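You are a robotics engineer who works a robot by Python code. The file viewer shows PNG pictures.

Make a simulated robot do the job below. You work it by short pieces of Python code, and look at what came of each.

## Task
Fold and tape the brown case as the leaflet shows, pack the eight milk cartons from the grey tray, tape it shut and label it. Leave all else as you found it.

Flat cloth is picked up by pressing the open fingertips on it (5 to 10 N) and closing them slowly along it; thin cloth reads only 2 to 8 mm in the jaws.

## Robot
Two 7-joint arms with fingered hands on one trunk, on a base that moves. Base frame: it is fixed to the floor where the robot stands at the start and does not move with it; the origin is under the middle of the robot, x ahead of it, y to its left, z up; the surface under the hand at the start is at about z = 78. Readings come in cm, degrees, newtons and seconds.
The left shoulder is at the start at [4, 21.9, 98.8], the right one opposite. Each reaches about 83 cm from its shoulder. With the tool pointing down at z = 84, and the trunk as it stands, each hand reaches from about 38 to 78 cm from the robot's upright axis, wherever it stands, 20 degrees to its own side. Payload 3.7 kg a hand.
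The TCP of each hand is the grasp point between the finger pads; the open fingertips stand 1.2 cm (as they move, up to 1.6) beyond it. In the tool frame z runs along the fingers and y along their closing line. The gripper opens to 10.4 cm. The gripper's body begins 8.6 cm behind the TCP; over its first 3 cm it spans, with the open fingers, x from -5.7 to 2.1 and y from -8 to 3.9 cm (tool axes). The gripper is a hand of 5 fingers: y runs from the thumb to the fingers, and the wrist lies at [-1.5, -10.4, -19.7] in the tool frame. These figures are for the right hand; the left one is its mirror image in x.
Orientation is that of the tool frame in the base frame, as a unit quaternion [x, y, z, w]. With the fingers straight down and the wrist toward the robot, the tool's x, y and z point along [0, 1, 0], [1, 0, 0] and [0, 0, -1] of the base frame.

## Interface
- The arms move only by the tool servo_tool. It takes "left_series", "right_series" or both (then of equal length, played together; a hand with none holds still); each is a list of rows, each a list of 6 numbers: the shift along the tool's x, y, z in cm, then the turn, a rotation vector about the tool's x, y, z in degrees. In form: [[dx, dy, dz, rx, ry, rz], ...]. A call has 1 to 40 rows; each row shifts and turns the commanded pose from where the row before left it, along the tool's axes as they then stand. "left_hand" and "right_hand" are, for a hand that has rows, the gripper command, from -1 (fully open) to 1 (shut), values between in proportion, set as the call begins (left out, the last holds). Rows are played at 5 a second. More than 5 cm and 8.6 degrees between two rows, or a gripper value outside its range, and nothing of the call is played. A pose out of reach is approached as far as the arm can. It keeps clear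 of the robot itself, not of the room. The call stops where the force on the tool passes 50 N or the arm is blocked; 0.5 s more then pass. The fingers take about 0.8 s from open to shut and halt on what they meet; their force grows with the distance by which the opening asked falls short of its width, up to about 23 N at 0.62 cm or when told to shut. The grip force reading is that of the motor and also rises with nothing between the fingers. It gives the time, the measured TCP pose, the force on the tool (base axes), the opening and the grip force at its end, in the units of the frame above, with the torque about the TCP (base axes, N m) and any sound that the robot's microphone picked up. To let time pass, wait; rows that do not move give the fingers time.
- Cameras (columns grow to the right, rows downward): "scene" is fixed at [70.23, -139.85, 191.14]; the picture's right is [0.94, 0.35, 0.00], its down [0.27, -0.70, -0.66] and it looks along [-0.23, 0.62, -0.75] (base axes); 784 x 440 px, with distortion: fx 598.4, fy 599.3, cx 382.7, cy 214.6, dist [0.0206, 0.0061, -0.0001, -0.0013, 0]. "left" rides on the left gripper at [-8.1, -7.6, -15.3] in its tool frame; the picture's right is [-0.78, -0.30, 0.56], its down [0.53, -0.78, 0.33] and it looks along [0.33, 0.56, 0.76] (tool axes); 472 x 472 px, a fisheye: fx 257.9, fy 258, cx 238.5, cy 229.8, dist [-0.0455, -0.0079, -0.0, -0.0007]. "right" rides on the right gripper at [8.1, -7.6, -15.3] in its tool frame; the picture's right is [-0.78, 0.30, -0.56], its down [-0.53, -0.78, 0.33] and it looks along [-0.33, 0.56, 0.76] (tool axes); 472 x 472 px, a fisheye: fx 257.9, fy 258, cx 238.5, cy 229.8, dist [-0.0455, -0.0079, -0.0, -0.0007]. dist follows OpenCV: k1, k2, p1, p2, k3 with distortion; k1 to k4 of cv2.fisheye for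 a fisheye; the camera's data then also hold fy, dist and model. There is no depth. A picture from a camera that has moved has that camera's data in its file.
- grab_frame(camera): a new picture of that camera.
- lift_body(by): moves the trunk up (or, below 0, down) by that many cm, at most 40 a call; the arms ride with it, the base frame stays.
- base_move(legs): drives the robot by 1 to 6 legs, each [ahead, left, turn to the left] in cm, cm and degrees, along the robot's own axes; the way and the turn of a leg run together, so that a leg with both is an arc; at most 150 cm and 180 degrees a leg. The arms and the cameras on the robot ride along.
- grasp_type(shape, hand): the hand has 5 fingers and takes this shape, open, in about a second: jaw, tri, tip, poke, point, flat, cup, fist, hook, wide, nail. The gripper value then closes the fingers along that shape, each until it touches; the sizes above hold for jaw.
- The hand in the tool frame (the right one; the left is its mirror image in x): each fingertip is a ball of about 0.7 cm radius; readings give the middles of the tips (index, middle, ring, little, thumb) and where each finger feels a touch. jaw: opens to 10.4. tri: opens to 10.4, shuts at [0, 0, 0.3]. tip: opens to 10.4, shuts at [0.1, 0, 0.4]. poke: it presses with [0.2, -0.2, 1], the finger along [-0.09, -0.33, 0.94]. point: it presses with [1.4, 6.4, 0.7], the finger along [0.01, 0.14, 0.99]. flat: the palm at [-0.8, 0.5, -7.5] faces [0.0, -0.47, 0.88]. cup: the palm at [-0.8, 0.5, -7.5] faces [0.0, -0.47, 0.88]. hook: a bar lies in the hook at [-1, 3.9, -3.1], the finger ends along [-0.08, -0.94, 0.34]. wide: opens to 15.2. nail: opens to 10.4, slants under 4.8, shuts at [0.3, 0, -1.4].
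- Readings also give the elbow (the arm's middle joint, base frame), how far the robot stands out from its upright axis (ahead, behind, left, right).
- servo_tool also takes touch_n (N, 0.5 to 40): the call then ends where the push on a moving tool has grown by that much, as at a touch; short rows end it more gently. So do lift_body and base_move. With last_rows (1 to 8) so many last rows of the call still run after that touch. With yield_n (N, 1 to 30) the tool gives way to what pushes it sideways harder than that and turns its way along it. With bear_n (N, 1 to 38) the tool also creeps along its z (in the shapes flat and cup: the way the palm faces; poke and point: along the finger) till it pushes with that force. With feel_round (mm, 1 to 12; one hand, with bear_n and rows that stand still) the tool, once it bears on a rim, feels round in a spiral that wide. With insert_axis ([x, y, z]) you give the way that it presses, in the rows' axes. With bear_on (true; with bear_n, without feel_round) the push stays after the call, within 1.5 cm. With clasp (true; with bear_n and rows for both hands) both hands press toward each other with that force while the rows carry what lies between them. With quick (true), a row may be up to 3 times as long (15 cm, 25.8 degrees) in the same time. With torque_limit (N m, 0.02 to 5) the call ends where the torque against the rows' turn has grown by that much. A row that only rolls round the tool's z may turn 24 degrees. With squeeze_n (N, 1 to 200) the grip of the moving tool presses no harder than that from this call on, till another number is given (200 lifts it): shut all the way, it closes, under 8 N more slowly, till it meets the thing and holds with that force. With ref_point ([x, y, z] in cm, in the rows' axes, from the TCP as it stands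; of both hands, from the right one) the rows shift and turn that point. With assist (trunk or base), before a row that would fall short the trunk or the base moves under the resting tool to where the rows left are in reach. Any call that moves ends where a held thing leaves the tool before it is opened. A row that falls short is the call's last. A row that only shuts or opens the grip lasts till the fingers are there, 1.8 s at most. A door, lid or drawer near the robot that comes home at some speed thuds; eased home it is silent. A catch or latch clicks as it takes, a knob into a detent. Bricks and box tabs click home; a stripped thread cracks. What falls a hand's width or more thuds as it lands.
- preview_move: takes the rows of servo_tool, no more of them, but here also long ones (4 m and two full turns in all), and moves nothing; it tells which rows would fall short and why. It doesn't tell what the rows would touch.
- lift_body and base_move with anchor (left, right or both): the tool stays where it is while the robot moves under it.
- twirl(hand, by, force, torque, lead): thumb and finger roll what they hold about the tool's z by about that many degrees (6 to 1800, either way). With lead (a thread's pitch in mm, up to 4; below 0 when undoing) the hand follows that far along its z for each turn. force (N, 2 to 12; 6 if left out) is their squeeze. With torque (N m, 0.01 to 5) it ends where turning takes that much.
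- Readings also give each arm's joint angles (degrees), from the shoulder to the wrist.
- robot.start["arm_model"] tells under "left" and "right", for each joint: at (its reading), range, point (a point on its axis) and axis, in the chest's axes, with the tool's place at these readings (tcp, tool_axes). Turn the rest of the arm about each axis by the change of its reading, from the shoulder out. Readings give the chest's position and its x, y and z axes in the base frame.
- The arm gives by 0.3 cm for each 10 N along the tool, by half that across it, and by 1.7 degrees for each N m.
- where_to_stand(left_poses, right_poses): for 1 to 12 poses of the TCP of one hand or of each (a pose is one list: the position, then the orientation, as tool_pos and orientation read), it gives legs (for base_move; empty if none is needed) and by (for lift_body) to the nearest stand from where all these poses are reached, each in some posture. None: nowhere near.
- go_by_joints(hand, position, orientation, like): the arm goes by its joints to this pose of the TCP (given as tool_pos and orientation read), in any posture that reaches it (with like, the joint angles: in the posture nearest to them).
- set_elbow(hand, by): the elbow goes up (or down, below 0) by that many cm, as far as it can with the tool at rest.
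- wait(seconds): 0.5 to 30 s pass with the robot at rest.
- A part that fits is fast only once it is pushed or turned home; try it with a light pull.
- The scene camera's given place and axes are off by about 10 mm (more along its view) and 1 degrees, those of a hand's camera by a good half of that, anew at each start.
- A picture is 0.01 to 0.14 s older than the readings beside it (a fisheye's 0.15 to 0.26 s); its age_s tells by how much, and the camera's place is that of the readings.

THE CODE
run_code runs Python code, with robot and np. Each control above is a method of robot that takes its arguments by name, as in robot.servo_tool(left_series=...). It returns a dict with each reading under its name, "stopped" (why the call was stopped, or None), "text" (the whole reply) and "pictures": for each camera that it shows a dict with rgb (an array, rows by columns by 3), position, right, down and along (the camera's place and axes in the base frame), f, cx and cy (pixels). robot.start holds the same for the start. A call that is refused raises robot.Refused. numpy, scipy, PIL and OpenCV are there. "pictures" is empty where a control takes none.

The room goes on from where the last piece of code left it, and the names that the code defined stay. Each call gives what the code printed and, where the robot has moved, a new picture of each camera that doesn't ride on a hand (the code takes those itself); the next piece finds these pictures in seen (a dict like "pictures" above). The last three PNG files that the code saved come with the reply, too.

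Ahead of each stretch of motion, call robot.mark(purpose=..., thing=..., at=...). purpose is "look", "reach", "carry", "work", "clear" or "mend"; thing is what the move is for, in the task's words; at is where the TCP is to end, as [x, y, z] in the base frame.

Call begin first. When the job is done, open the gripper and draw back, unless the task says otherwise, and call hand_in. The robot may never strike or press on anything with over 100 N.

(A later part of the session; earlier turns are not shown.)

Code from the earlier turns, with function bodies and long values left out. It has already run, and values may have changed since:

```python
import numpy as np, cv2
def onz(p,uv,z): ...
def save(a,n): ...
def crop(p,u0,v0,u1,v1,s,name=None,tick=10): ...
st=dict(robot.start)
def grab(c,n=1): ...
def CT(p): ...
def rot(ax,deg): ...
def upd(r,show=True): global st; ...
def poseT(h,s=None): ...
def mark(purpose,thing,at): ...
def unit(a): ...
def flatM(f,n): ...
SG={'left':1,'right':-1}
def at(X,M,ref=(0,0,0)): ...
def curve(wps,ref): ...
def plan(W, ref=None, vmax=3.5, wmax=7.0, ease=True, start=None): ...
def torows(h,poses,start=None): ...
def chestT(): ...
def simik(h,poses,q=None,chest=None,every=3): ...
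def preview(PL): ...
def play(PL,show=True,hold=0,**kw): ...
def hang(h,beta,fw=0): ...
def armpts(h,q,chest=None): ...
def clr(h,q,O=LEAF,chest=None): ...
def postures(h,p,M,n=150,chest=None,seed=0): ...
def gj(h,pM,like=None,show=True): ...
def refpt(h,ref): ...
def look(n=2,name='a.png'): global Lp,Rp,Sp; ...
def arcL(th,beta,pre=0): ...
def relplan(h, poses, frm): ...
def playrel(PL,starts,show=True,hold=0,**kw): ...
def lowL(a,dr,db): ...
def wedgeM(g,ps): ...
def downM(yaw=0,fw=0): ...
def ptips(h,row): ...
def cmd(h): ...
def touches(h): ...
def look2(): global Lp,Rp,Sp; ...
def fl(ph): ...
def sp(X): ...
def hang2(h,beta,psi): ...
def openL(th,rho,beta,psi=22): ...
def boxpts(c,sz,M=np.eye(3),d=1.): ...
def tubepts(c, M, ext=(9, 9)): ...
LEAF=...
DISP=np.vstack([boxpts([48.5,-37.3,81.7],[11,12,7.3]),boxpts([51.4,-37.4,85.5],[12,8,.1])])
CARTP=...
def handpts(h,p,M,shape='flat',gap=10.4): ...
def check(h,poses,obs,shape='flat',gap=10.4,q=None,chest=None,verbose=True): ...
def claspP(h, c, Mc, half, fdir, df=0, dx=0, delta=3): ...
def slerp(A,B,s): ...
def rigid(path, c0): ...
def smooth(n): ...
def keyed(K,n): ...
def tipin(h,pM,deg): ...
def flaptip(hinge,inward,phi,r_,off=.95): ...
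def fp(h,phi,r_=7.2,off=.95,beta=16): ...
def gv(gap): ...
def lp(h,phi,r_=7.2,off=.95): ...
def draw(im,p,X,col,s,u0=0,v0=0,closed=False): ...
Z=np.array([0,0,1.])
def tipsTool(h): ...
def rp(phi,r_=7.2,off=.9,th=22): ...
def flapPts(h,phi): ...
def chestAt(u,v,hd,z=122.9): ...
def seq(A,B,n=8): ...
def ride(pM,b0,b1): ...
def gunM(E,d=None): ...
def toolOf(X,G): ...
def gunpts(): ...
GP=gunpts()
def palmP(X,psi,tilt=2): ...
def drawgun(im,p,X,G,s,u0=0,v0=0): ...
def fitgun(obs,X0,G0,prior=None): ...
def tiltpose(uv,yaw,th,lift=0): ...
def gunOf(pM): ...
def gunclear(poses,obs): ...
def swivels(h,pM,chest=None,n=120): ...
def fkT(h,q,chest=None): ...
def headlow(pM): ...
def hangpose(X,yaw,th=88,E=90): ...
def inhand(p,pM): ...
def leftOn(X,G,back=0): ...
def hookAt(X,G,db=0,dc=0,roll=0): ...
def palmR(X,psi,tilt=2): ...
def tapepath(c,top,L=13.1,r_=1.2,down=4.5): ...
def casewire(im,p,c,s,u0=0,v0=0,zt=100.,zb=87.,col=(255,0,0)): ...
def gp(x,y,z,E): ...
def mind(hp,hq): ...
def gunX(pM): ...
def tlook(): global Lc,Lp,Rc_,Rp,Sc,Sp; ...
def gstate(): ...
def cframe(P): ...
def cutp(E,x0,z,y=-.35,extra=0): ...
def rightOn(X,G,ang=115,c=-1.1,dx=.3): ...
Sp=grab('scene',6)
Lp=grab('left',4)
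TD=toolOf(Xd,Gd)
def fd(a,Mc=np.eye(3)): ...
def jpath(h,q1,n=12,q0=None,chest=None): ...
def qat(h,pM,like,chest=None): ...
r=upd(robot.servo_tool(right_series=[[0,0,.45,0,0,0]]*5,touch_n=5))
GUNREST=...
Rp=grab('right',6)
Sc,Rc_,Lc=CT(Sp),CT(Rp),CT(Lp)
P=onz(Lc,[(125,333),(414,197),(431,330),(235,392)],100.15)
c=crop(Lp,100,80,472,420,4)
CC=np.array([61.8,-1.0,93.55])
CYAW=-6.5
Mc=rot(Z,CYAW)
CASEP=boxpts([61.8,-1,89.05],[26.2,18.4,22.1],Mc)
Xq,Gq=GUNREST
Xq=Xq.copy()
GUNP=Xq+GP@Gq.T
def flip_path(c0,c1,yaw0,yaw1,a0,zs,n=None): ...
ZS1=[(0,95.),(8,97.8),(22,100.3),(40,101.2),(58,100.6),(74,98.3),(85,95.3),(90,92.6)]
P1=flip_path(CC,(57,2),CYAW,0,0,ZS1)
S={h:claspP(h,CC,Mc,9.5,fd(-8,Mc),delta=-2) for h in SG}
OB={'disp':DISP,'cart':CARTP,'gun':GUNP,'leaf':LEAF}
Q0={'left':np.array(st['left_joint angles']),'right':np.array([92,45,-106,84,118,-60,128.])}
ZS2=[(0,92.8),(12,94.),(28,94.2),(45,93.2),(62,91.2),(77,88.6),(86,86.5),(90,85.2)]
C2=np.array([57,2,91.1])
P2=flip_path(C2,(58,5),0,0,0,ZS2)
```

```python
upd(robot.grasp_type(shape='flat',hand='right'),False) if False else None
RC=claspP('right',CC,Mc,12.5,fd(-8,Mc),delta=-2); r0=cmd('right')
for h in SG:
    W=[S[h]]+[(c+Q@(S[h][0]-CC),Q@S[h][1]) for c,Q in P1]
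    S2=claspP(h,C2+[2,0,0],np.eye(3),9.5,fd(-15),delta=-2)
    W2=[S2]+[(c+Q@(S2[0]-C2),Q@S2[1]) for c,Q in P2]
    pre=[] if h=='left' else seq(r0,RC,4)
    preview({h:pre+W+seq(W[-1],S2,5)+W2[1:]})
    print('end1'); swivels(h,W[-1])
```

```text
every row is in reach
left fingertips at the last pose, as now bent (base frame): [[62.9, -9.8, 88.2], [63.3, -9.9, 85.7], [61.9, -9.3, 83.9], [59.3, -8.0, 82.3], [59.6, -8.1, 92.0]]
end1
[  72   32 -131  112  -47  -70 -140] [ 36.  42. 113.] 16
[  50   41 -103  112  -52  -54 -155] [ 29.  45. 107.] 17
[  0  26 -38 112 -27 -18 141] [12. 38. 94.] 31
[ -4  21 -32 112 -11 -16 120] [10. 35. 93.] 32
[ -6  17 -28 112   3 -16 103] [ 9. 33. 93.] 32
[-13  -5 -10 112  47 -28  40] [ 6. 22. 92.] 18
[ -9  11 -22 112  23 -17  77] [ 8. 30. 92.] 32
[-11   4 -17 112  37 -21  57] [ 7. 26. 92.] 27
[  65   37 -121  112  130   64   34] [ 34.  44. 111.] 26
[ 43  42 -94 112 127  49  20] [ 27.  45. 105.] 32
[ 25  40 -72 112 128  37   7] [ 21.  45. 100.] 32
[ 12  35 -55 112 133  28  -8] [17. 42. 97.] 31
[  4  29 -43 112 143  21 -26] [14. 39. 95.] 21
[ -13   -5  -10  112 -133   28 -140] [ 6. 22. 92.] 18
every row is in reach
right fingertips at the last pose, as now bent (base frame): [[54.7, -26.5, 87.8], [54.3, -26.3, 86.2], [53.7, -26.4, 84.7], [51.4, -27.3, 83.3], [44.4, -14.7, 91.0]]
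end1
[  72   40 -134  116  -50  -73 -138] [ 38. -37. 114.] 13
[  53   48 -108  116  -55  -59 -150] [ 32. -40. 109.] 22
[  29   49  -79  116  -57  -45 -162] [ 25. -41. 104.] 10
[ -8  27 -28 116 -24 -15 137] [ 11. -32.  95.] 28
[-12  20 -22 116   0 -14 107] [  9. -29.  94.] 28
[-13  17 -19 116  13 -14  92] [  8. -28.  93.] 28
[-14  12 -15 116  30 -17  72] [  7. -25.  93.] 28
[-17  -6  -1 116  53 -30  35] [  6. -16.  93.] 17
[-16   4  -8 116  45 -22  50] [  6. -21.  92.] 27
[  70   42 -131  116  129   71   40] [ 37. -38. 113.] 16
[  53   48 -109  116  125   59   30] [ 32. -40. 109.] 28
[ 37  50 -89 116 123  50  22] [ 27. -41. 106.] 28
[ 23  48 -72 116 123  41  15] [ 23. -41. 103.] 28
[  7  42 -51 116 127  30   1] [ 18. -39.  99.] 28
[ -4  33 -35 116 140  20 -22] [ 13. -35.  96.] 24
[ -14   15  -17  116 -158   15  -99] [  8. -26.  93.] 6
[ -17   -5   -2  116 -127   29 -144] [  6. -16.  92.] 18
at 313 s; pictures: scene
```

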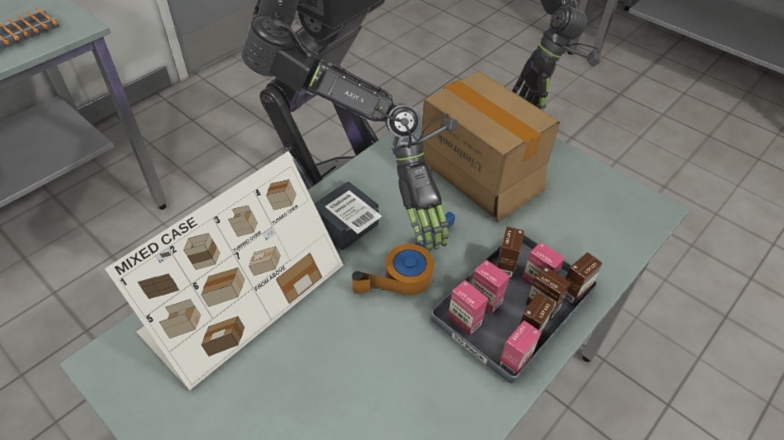

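```python
CG=CC+Mc@np.array([-1.5,0,0])
RC=claspP('right',CG,Mc,9.9,fd(-14,Mc),delta=-2); LC=claspP('left',CG,Mc,9.9,fd(-14,Mc),delta=-2)
RP=claspP('right',CG,Mc,13.5,fd(-12,Mc),delta=-2); r0=cmd('right'); l0=cmd('left')
RW=[(r0[0]+(RP[0]-r0[0])*.3+[0,0,3],slerp(r0[1],RP[1],.42)),(r0[0]+(RP[0]-r0[0])*.68+[0,0,2],slerp(r0[1],RP[1],.85)),RP,RC]
LW=[(l0[0]+(LC[0]-l0[0])*s,slerp(l0[1],LC[1],min(1,s*2))) for s in(.08,.2,.4,1)]
PL=plan({'left':LW,'right':RW},vmax=3.2,wmax=6.5)
OB2=dict(OB,case=CASEP)
check('left',PL['left'],OB2); check('right',PL['right'],OB2)
r=robot.preview_move(**{h+'_series':torows(h,PL[h]) for h in PL}); print(r['text'][:60])
if r['text'].startswith('every'):
    mark('reach','brown case',RC[0])
    upd(robot.grasp_type(shape='flat',hand='right'),False)
    play(PL)
    look(2)
```

```text
left n 19 ik err 0.0 margin 35 q [ 85  12 -98  50 122 -80 117] el [ 42.  31. 120.] {'hand-case': (0.5, 18)}
right n 19 ik err 0.0 margin 28 q [  88   38 -102   76  122  -68  131] el [ 40. -36. 122.] {'hand-case': (0.5, 18)}
every row is in reach
left fingertips at the last pose, as n
t 318.8 stopped: None
  left p [62.5   3.08 97.36] y [-0.17  0.46 -0.87] z [-0.21 -0.88 -0.42] F [ 0.11 -1.04  0.7 ] T [-0.01  0.01 -0.06] gap 0.01 gf 0.0 q [ 85  12 -97  49 122 -80 117] el [ 42.  31. 120.]
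  right p [61.37 -5.43 97.47] y [-0.26 -0.41 -0.87] z [-0.    0.9  -0.43] F [ 0.37  0.15 -0.4 ] T [-0.01 -0.03 -0.03] gap 9.6 gf 0.0 q [  89   39 -102   77  122  -68  131] el [ 40. -36. 122.]
  | left joints allow a turn about the tool's z of: [170.0, -20.0]
  | right joints allow a turn about the tool's z of: [70.0, -230.0]
  | stops so far: 1
at 319 s; pictures: scene, a.png
```

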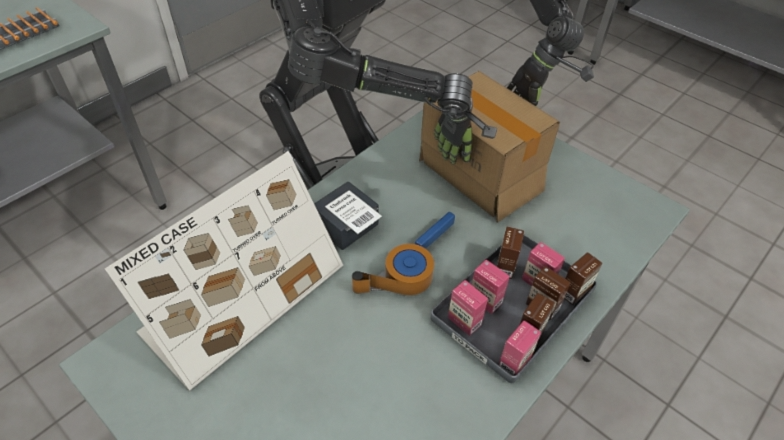

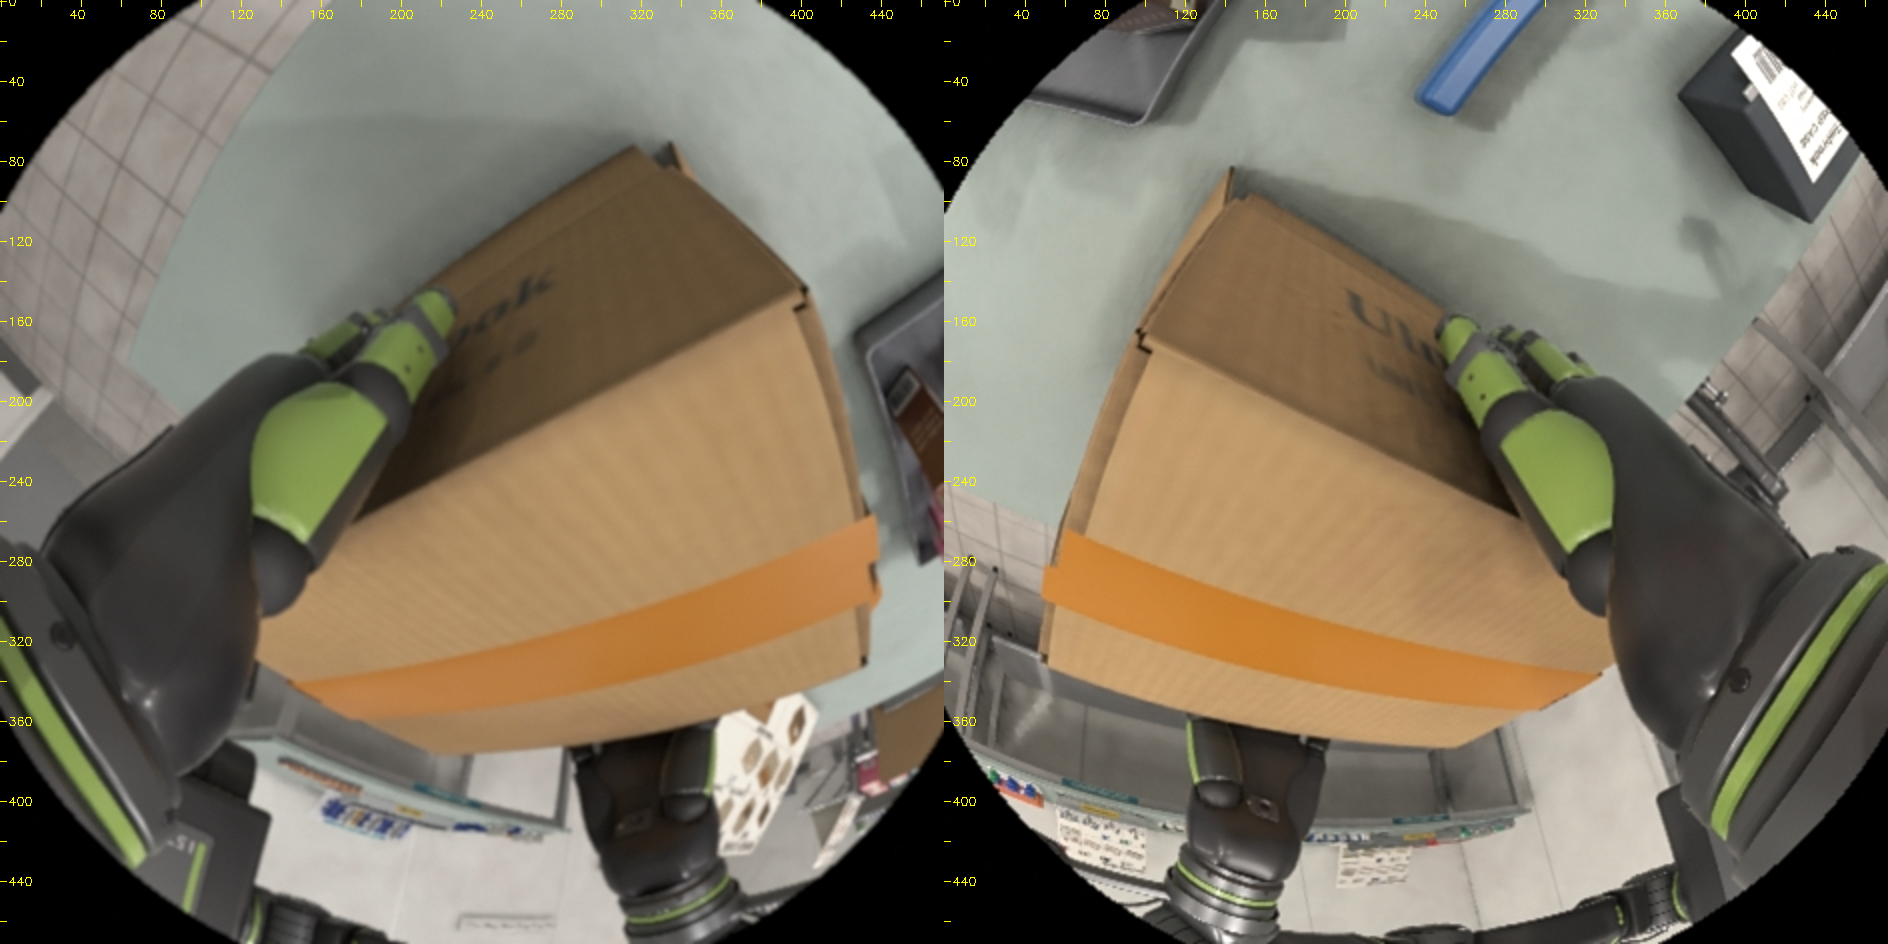

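```python
mark('carry','brown case',[57,-5,90])
z6=[[0.]*6]*5
r=upd(robot.servo_tool(left_series=z6,right_series=z6,bear_n=5,clasp=True))
print(cmd('left')[0],cmd('right')[0]); print(touches('left'),touches('right'))
```

```text
t 320.3 stopped: None
  left p [62.52  2.2  97.35] y [-0.17  0.47 -0.87] z [-0.21 -0.88 -0.43] F [0.21 1.82 0.8 ] T [ 0.14  0.   -0.08] gap 0.01 gf 0.1 q [ 85  11 -97  49 121 -80 118] el [ 42.  30. 120.]
  right p [61.53 -4.65 97.45] y [-0.26 -0.42 -0.87] z [-0.    0.9  -0.43] F [-0.68 -2.78 -0.4 ] T [-0.14  0.02  0.01] gap 9.6 gf 0.1 q [  89   37 -102   76  122  -68  132] el [ 40. -35. 122.]
  | left_mean force: [0.34, 0.31, 0.26]
  | left_touch: [[-1.18, 9.37, -1.94], [1.11, 10.44, -1.56], [3.22, 9.55, -1.91], -, -]
  | right_mean force: [-0.24, -0.52, 0.11]
  | right_touch: [[1.19, 9.39, -1.86], [-1.08, 10.31, -1.4], -, -, [2.39, 0.44, -6.55]]
  | left joints allow a turn about the tool's z of: [170.0, -20.0]
  | right joints allow a turn about the tool's z of: [70.0, -220.0]
  | stops so far: 1
[62.41  2.18 97.38] [61.48 -4.39 97.47]
[array([62.49,  8.14, 89.76]), array([60.02,  8.56, 89.23]), array([58.21,  8.68, 90.67]), None, None] [array([ 60.22, -10.37,  89.79]), array([ 57.78, -10.09,  89.33]), None, None, array([ 63.75, -11.01,  99.31])]
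at 320 s; pictures: scene
```

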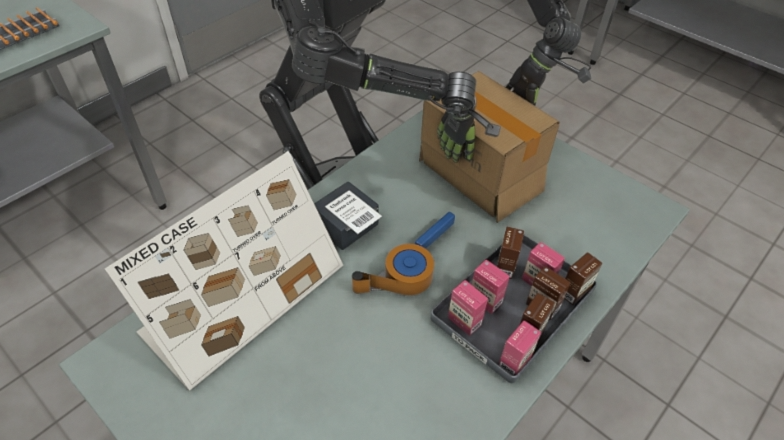

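```python
P1=flip_path(CC,(57.3,2),CYAW,0,0,ZS1+[(90,91.3)])
PL=plan(rigid(P1,CC),vmax=3.,wmax=5.)
for h in PL: PL[h]=[cmd(h)]*2+PL[h]
print(len(PL['left']))
r=robot.preview_move(**{h+'_series':torows(h,PL[h]) for h in PL}); print(r['text'][:60])
if r['text'].startswith('every'):
    play(PL,bear_n=6,clasp=True)
    look(2)
```

```text
23
every row is in reach
left fingertips at the last pose, as n
t 325.4 stopped: None
  left p [53.58  5.44 91.66] y [ 0.87  0.45 -0.21] z [ 0.44 -0.89 -0.11] F [-0.18  7.95  2.4 ] T [ 0.11 -0.08  0.33] gap 0.01 gf 0.0 q [ 19  36 -63 110 -40 -33 174] el [19. 43. 98.]
  right p [53.58 -1.36 91.56] y [ 0.87 -0.45 -0.21] z [ 0.44  0.89 -0.11] F [ 0.11 -5.7   3.3 ] T [-0.27 -0.11 -0.24] gap 9.6 gf 0.1 q [  9  41 -52 114 -42 -31 174] el [ 19. -38.  99.]
  | left_touch: [[-1.19, 9.24, -1.79], -, [3.2, 9.42, -1.77], -, [-3.62, 3.29, -4.99]]
  | right_touch: [[1.14, 9.3, -1.93], [-0.93, 10.38, -1.54], [-3.22, 9.44, -1.81], [-5.49, 7.31, -3.02], [2.57, 0.28, -6.57]]
  | left joints allow a turn about the tool's z of: [20.0, -180.0]
  | right joints allow a turn about the tool's z of: [180.0, -20.0]
  | stops so far: 1
at 325 s; pictures: scene, a.png
```

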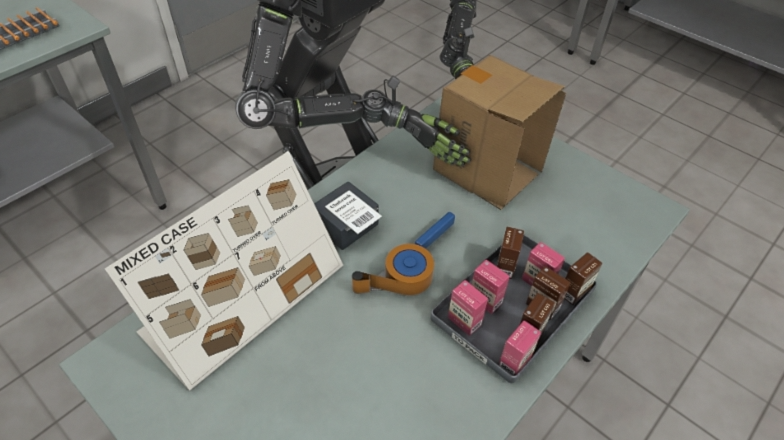

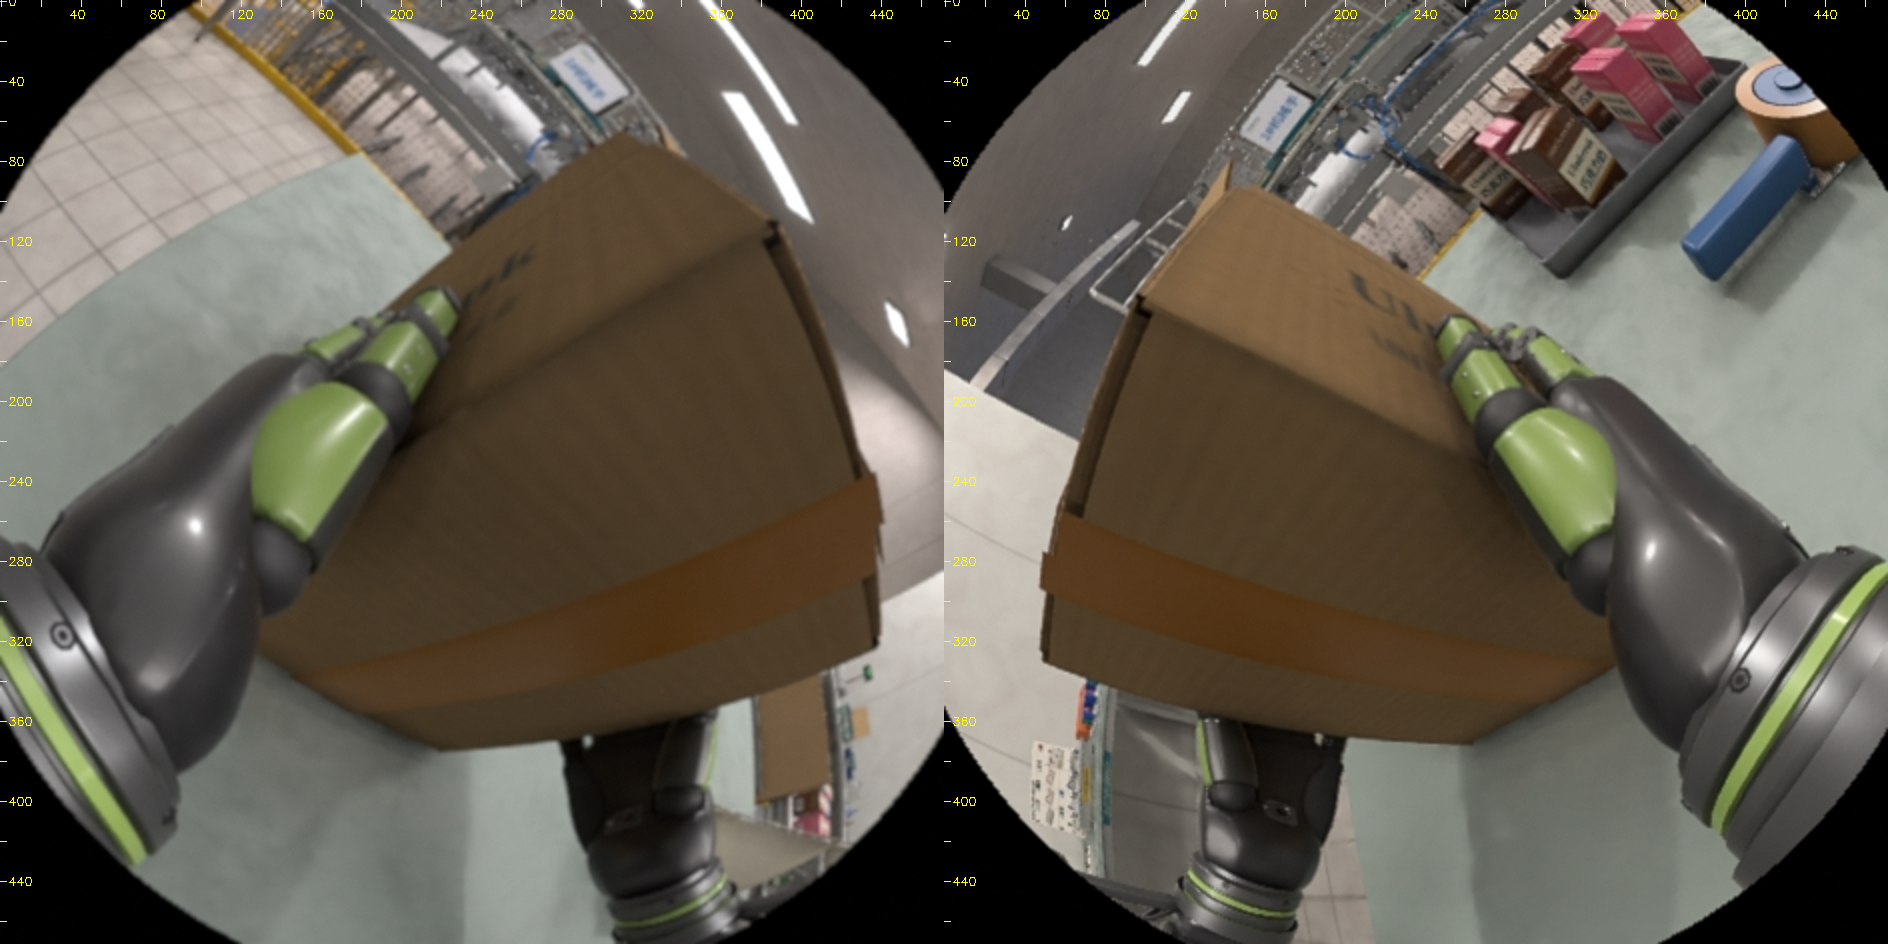

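```python
Sc,Rc_,Lc=CT(Sp),CT(Rp),CT(Lp)
def wire(im,p,c,Mb,sz,s,u0=0,v0=0,col=(255,0,0)):
    C=lambda a,b,d: np.array(c)+Mb@(np.array([a,b,d])*np.array(sz)/2)
    for d in(-1,1): draw(im,p,[C(-1,-1,d),C(1,-1,d),C(1,1,d),C(-1,1,d)],col,s,u0,v0,True)
    for a in(-1,1):
        for b in(-1,1): draw(im,p,[C(a,b,-1),C(a,b,1)],col,s,u0,v0)
C2=np.array([57.3,2.05,91.1])
a=crop(Sp,410,30,590,230,5); wire(a,Sc,C2,np.eye(3),(13.2,18.4,26.2),5,410,30)
b=crop(Rp,20,60,353,394,3)[:1000]; wire(b,Rc_,C2,np.eye(3),(13.2,18.4,26.2),3,20,60)
save(np.hstack([a,b]),'a.png')
print(touches('left'),touches('right'))
CASEP=boxpts(C2+[4.5,0,0],[22.2,18.4,26.2])
CG2=C2+[1.6,0,.5]; W={}
for h in SG:
    s=SG[h]; p0,M0=cmd(h)
    W[h]=[(p0+[0,s*1.6,.2],M0)]+[claspP(h,C2+(CG2-C2)*k+[0,0,zz],np.eye(3),hw,fd(76-90*k),delta=-2) for k,hw,zz in((.15,11.4,-.8),(.5,11.8,0),(.85,11.4,0),(1,10.4,0),(1,9.6,0))]
PL=plan(W,vmax=3.2,wmax=6.)
OB2=dict(OB,case=CASEP)
for h in SG: check(h,PL[h],OB2)
preview(PL)
```

```text
[array([61.07, 11.23, 91.04]), None, array([60.19, 11.29, 86.74]), None, array([55.09, 11.38, 95.01])] [array([61.06, -7.29, 90.97]), array([61.69, -7.45, 88.7 ]), array([60.22, -7.27, 86.69]), array([57.31, -7.4 , 85.05]), array([51.53, -7.32, 94.73])]
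left n 18 ik err 0.0 margin 0 q [ 72  21 -75  64 101 -83 130] el [ 39.  36. 114.] {'hand-case': (0.1, 17)}
right n 18 ik err 0.0 margin 0 q [ 67  31 -68  72  98 -85 132] el [ 40. -32. 113.] {'hand-case': (0.1, 17)}
every row is in reach
left fingertips at the last pose, as now bent (base frame): [[60.1, -11.7, 87.9], [57.8, -10.7, 87.3], [56.1, -10.1, 88.8], [54.7, -9.1, 91.8], [63.9, -12.9, 91.6]]
right fingertips at the last pose, as now bent (base frame): [[52.1, -30.9, 87.9], [49.9, -30.0, 87.3], [48.1, -29.2, 88.8], [46.6, -28.7, 91.8], [55.5, -32.6, 91.7]]
at 325 s; pictures: scene, a.png
```

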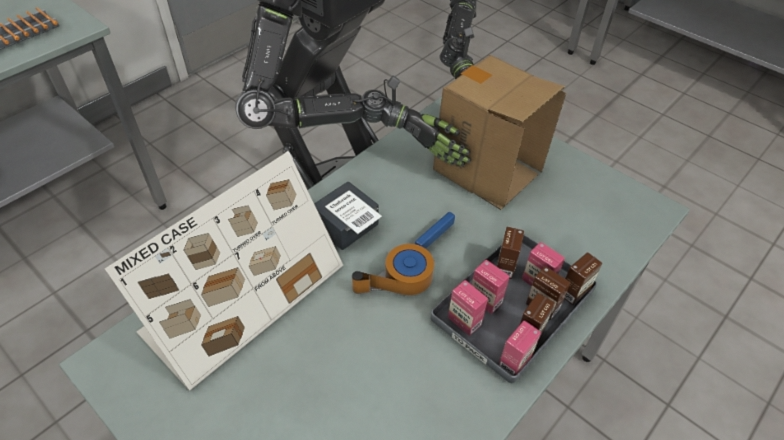

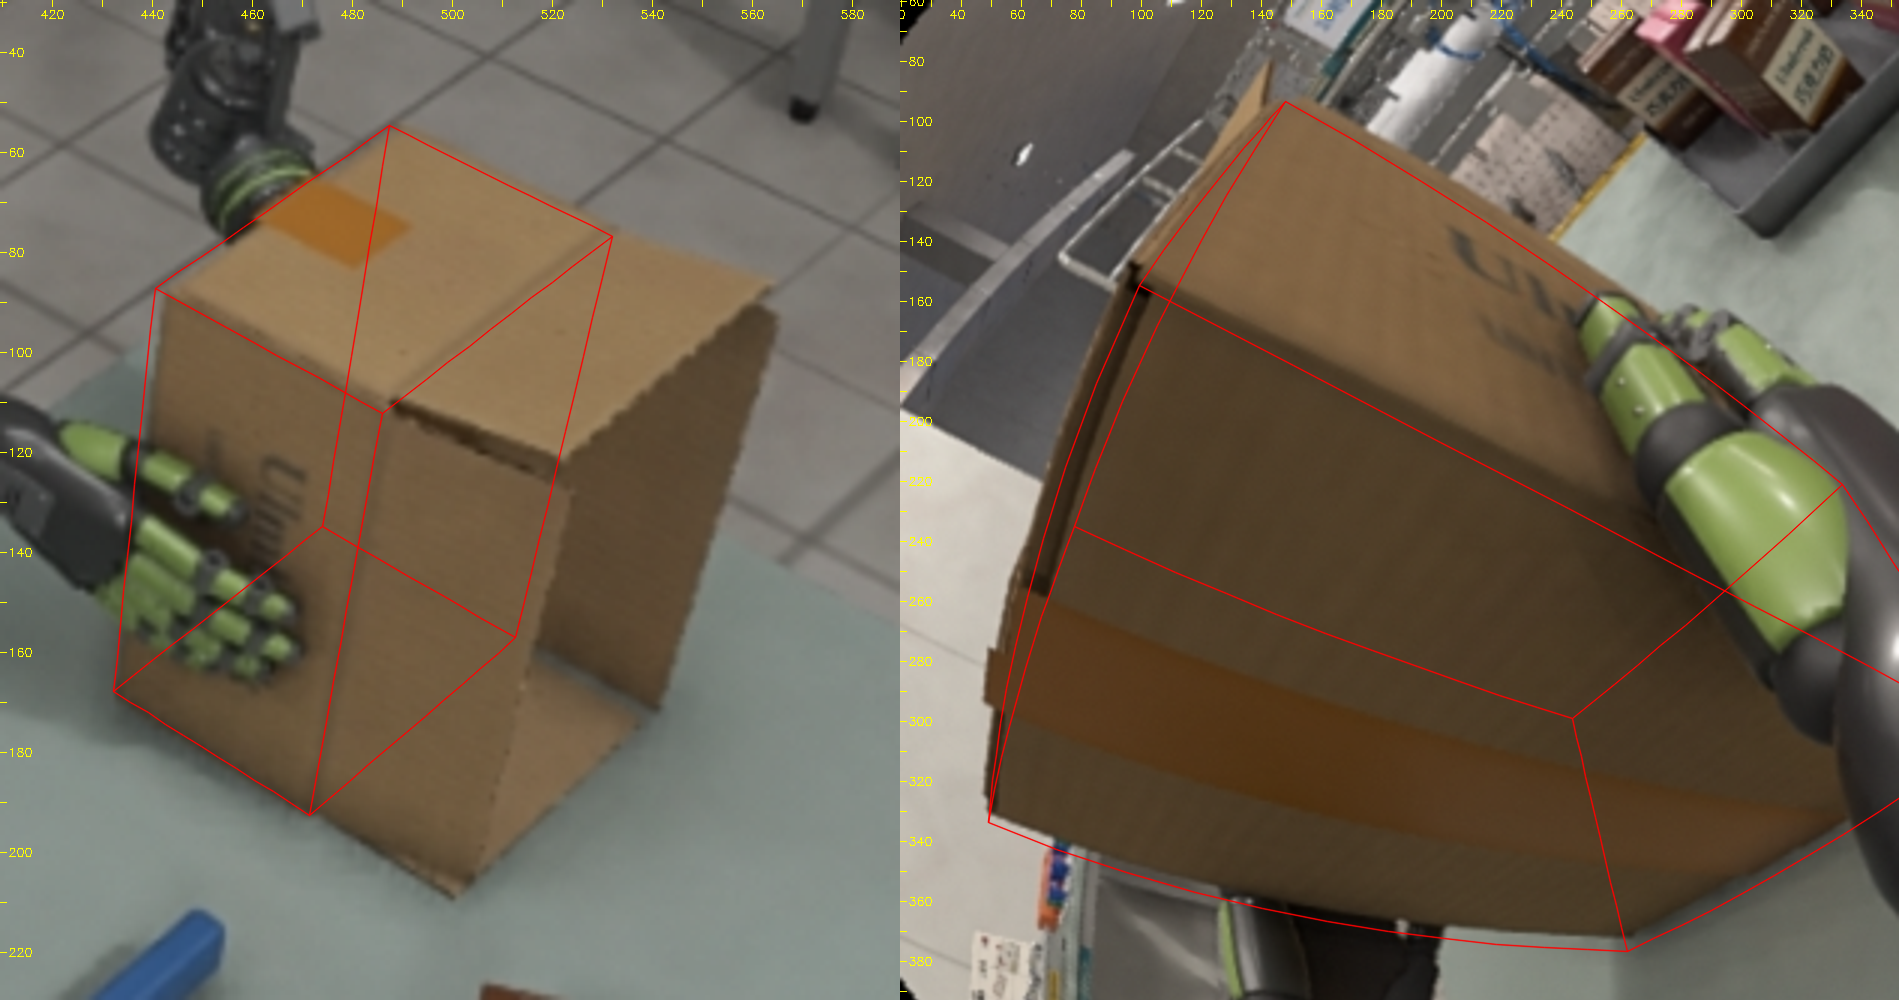

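```python
mark('reach','brown case',W['right'][-1][0])
play(PL)
look(2); Sc,Rc_,Lc=CT(Sp),CT(Rp),CT(Lp)
a=crop(Sp,410,30,590,230,5); wire(a,Sc,C2,np.eye(3),(13.2,18.4,26.2),5,410,30); save(a,'b.png')
print(touches('left'),touches('right'))
```

```text
t 330.1 stopped: None
  left p [60.55  6.04 95.45] y [-0.22  0.44 -0.87] z [-0.11 -0.9  -0.43] F [-0.38  0.38 -1.5 ] T [-0.02 -0.03  0.01] gap 0.01 gf 0.1 q [ 64  18 -58  65  88 -92 131] el [ 38.  34. 110.]
  right p [60.54 -2.02 95.57] y [-0.22 -0.44 -0.87] z [-0.11  0.9  -0.43] F [ 0.28  0.12 -0.3 ] T [-0.02  0.04 -0.03] gap 0.0 gf 0.1 q [ 61  28 -56  73  89 -92 134] el [ 39. -31. 110.]
  | left joints allow a turn about the tool's z of: [100.0, -40.0]
  | right joints allow a turn about the tool's z of: [50.0, -100.0]
  | stops so far: 1
[] []
at 330 s; pictures: scene, a.png, b.png
```

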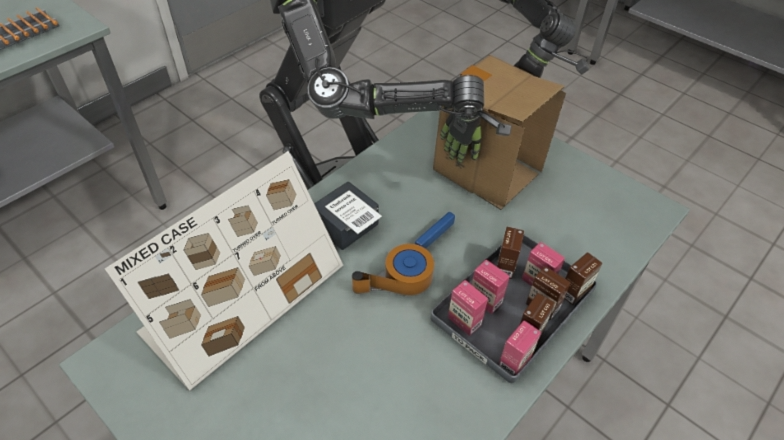

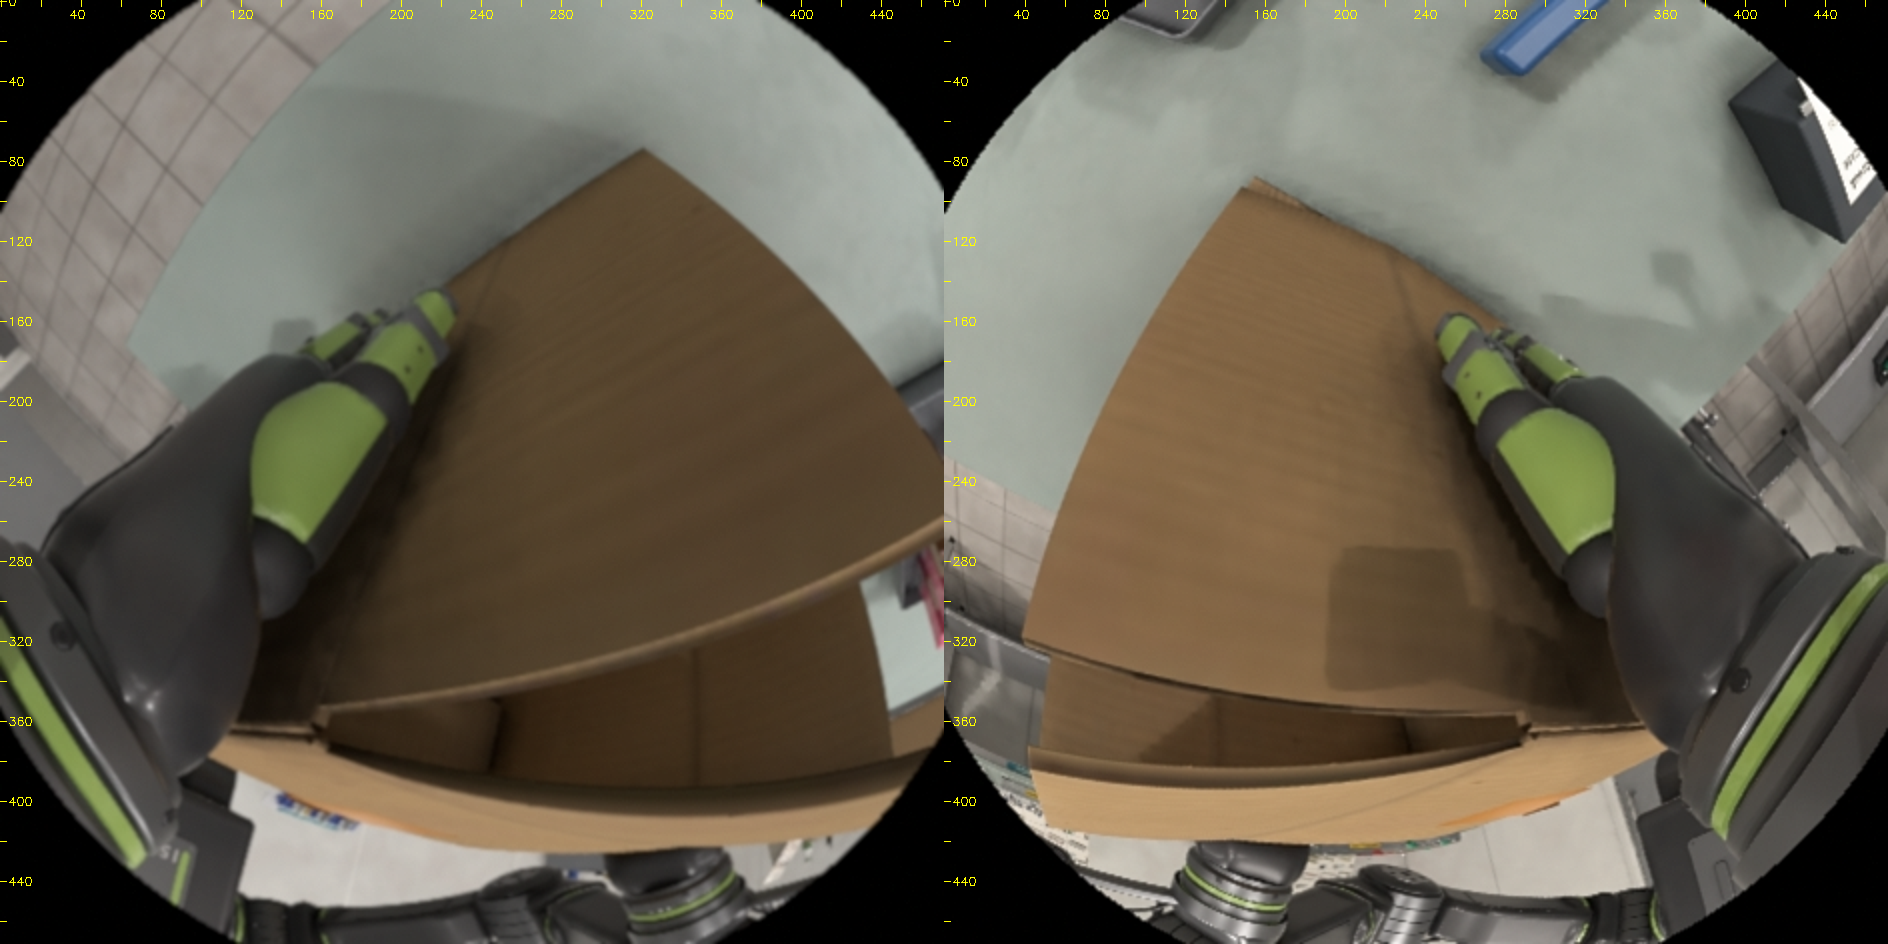

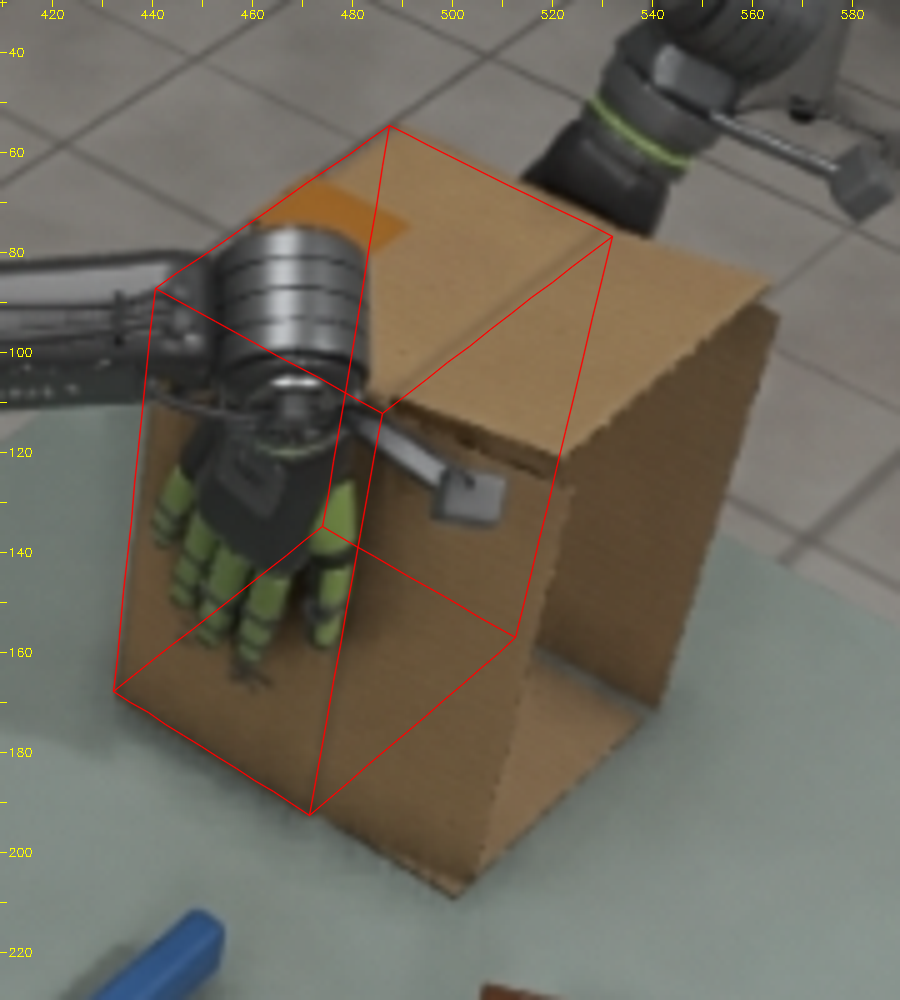

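```python
print(tipsTool('right'),tipsTool('left'),st['right_shape'])
P2=flip_path(C2,(58,5),0,0,0,ZS2[:-1]+[(90,85.6),(90,84.8)])
PL=plan(rigid(P2,C2),vmax=3.,wmax=5.)
for h in PL: check(h,PL[h],OB)
preview(PL)
```

```text
[[ 1.22  9.59 -2.32]
 [-1.15 10.54 -1.92]
 [-3.33  9.86 -2.32]
 [-5.59  7.45 -3.6 ]
 [ 4.    5.71 -4.73]] [[-1.11  9.56 -2.42]
 [ 1.06 10.52 -2.04]
 [ 3.3   9.75 -2.41]
 [ 5.49  7.54 -3.76]
 [-3.99  5.58 -4.72]] flat
left n 21 ik err 0.0 margin 14 q [  3  32 -42 105 -35 -15 158] el [13. 41. 95.] {'hand-table': (2.8, 20)}
right n 21 ik err 0.0 margin 1 q [  3  32 -47 106 -47 -24 171] el [ 17. -34.  95.] {'hand-table': (2.8, 20), 'arm-leaf': (5.8, 8)}
every row is in reach
left fingertips at the last pose, as now bent (base frame): [[62.4, -9.5, 87.3], [62.9, -9.6, 84.9], [61.6, -9.1, 83.0], [59.0, -7.7, 81.5], [59.1, -7.7, 91.3]]
right fingertips at the last pose, as now bent (base frame): [[54.4, -28.6, 87.4], [54.9, -28.8, 84.9], [53.6, -28.2, 83.0], [50.7, -27.2, 81.5], [50.9, -27.5, 91.2]]
at 330 s; pictures: scene
```

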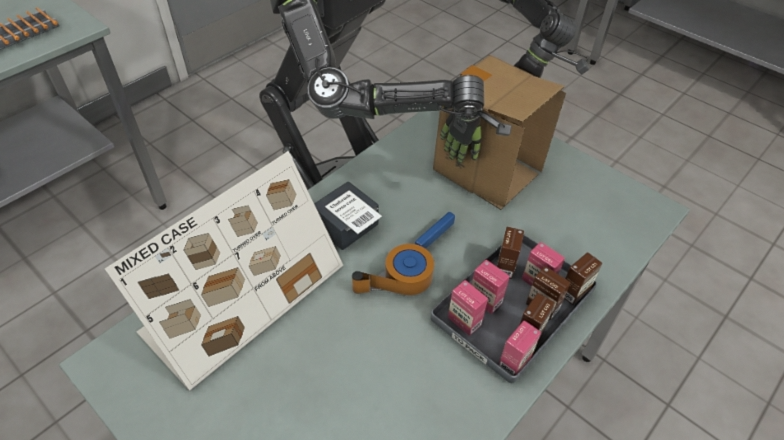

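```python
mark('carry','brown case',PL['right'][-1][0])
z6=[[0.]*6]*5
r=upd(robot.servo_tool(left_series=z6,right_series=z6,bear_n=6,clasp=True))
if any(t is not None for t in touches('left')) and any(t is not None for t in touches('right')):
    PL=plan(rigid(P2,C2),vmax=3.,wmax=5.)
    for h in PL: PL[h]=[cmd(h)]*2+PL[h]
    play(PL,bear_n=6,clasp=True)
    look(2)
```

```text
t 331.6 stopped: None
  left p [60.78  5.38 95.6 ] y [-0.22  0.44 -0.87] z [-0.11 -0.9  -0.43] F [0.41 4.72 0.4 ] T [0.05 0.02 0.07] gap 0.01 gf 0.0 q [ 64  17 -59  65  87 -92 132] el [ 38.  34. 110.]
  right p [60.5  -1.34 95.41] y [-0.22 -0.45 -0.86] z [-0.11  0.89 -0.44] F [-0.88 -4.38 -0.6 ] T [-0.17  0.01 -0.01] gap 9.61 gf 0.0 q [ 61  27 -56  73  88 -93 134] el [ 39. -31. 110.]
  | left_mean force: [1.47, 2.16, 0.29]
  | left_touch: [-, [1.13, 10.29, -1.31], -, -, [-2.04, 0.37, -6.57]]
  | right_mean force: [-1.57, -1.87, -0.01]
  | right_touch: [[1.16, 9.49, -2.06], [-1.05, 10.51, -1.57], [-3.2, 9.68, -1.95], [-5.59, 7.18, -3.05], [3.43, 3.3, -4.95]]
  | left joints allow a turn about the tool's z of: [100.0, -40.0]
  | right joints allow a turn about the tool's z of: [50.0, -100.0]
  | stops so far: 1
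t 336.7 stopped: None
  left p [53.7   8.52 88.03] y [ 0.86  0.45 -0.22] z [ 0.44 -0.89 -0.11] F [ 0.8   5.86 -0.7 ] T [0.09 0.11 0.29] gap 0.01 gf 0.1 q [  2  29 -41 104 -31 -16 152] el [12. 39. 95.]
  right p [53.84  1.57 87.96] y [ 0.86 -0.45 -0.22] z [ 0.44  0.89 -0.11] F [ 0.76 -6.73 -0.6 ] T [-0.02 -0.04 -0.31] gap 0.0 gf 0.2 q [  3  29 -45 106 -44 -25 166] el [ 16. -33.  95.]
  | left_touch: [[-1.22, 9.33, -1.85], [1.1, 10.28, -1.43], [3.37, 9.51, -1.87], -, [-2.35, 0.54, -6.53]]
  | right_touch: [[1.15, 9.34, -1.92], [-1.0, 10.4, -1.48], [-3.21, 9.45, -1.91], -, [2.48, 0.29, -6.53]]
  | left joints allow a turn about the tool's z of: [360.0, -190.0]
  | right joints allow a turn about the tool's z of: [190.0, -10.0]
  | stops so far: 1
at 337 s; pictures: scene, a.png
```

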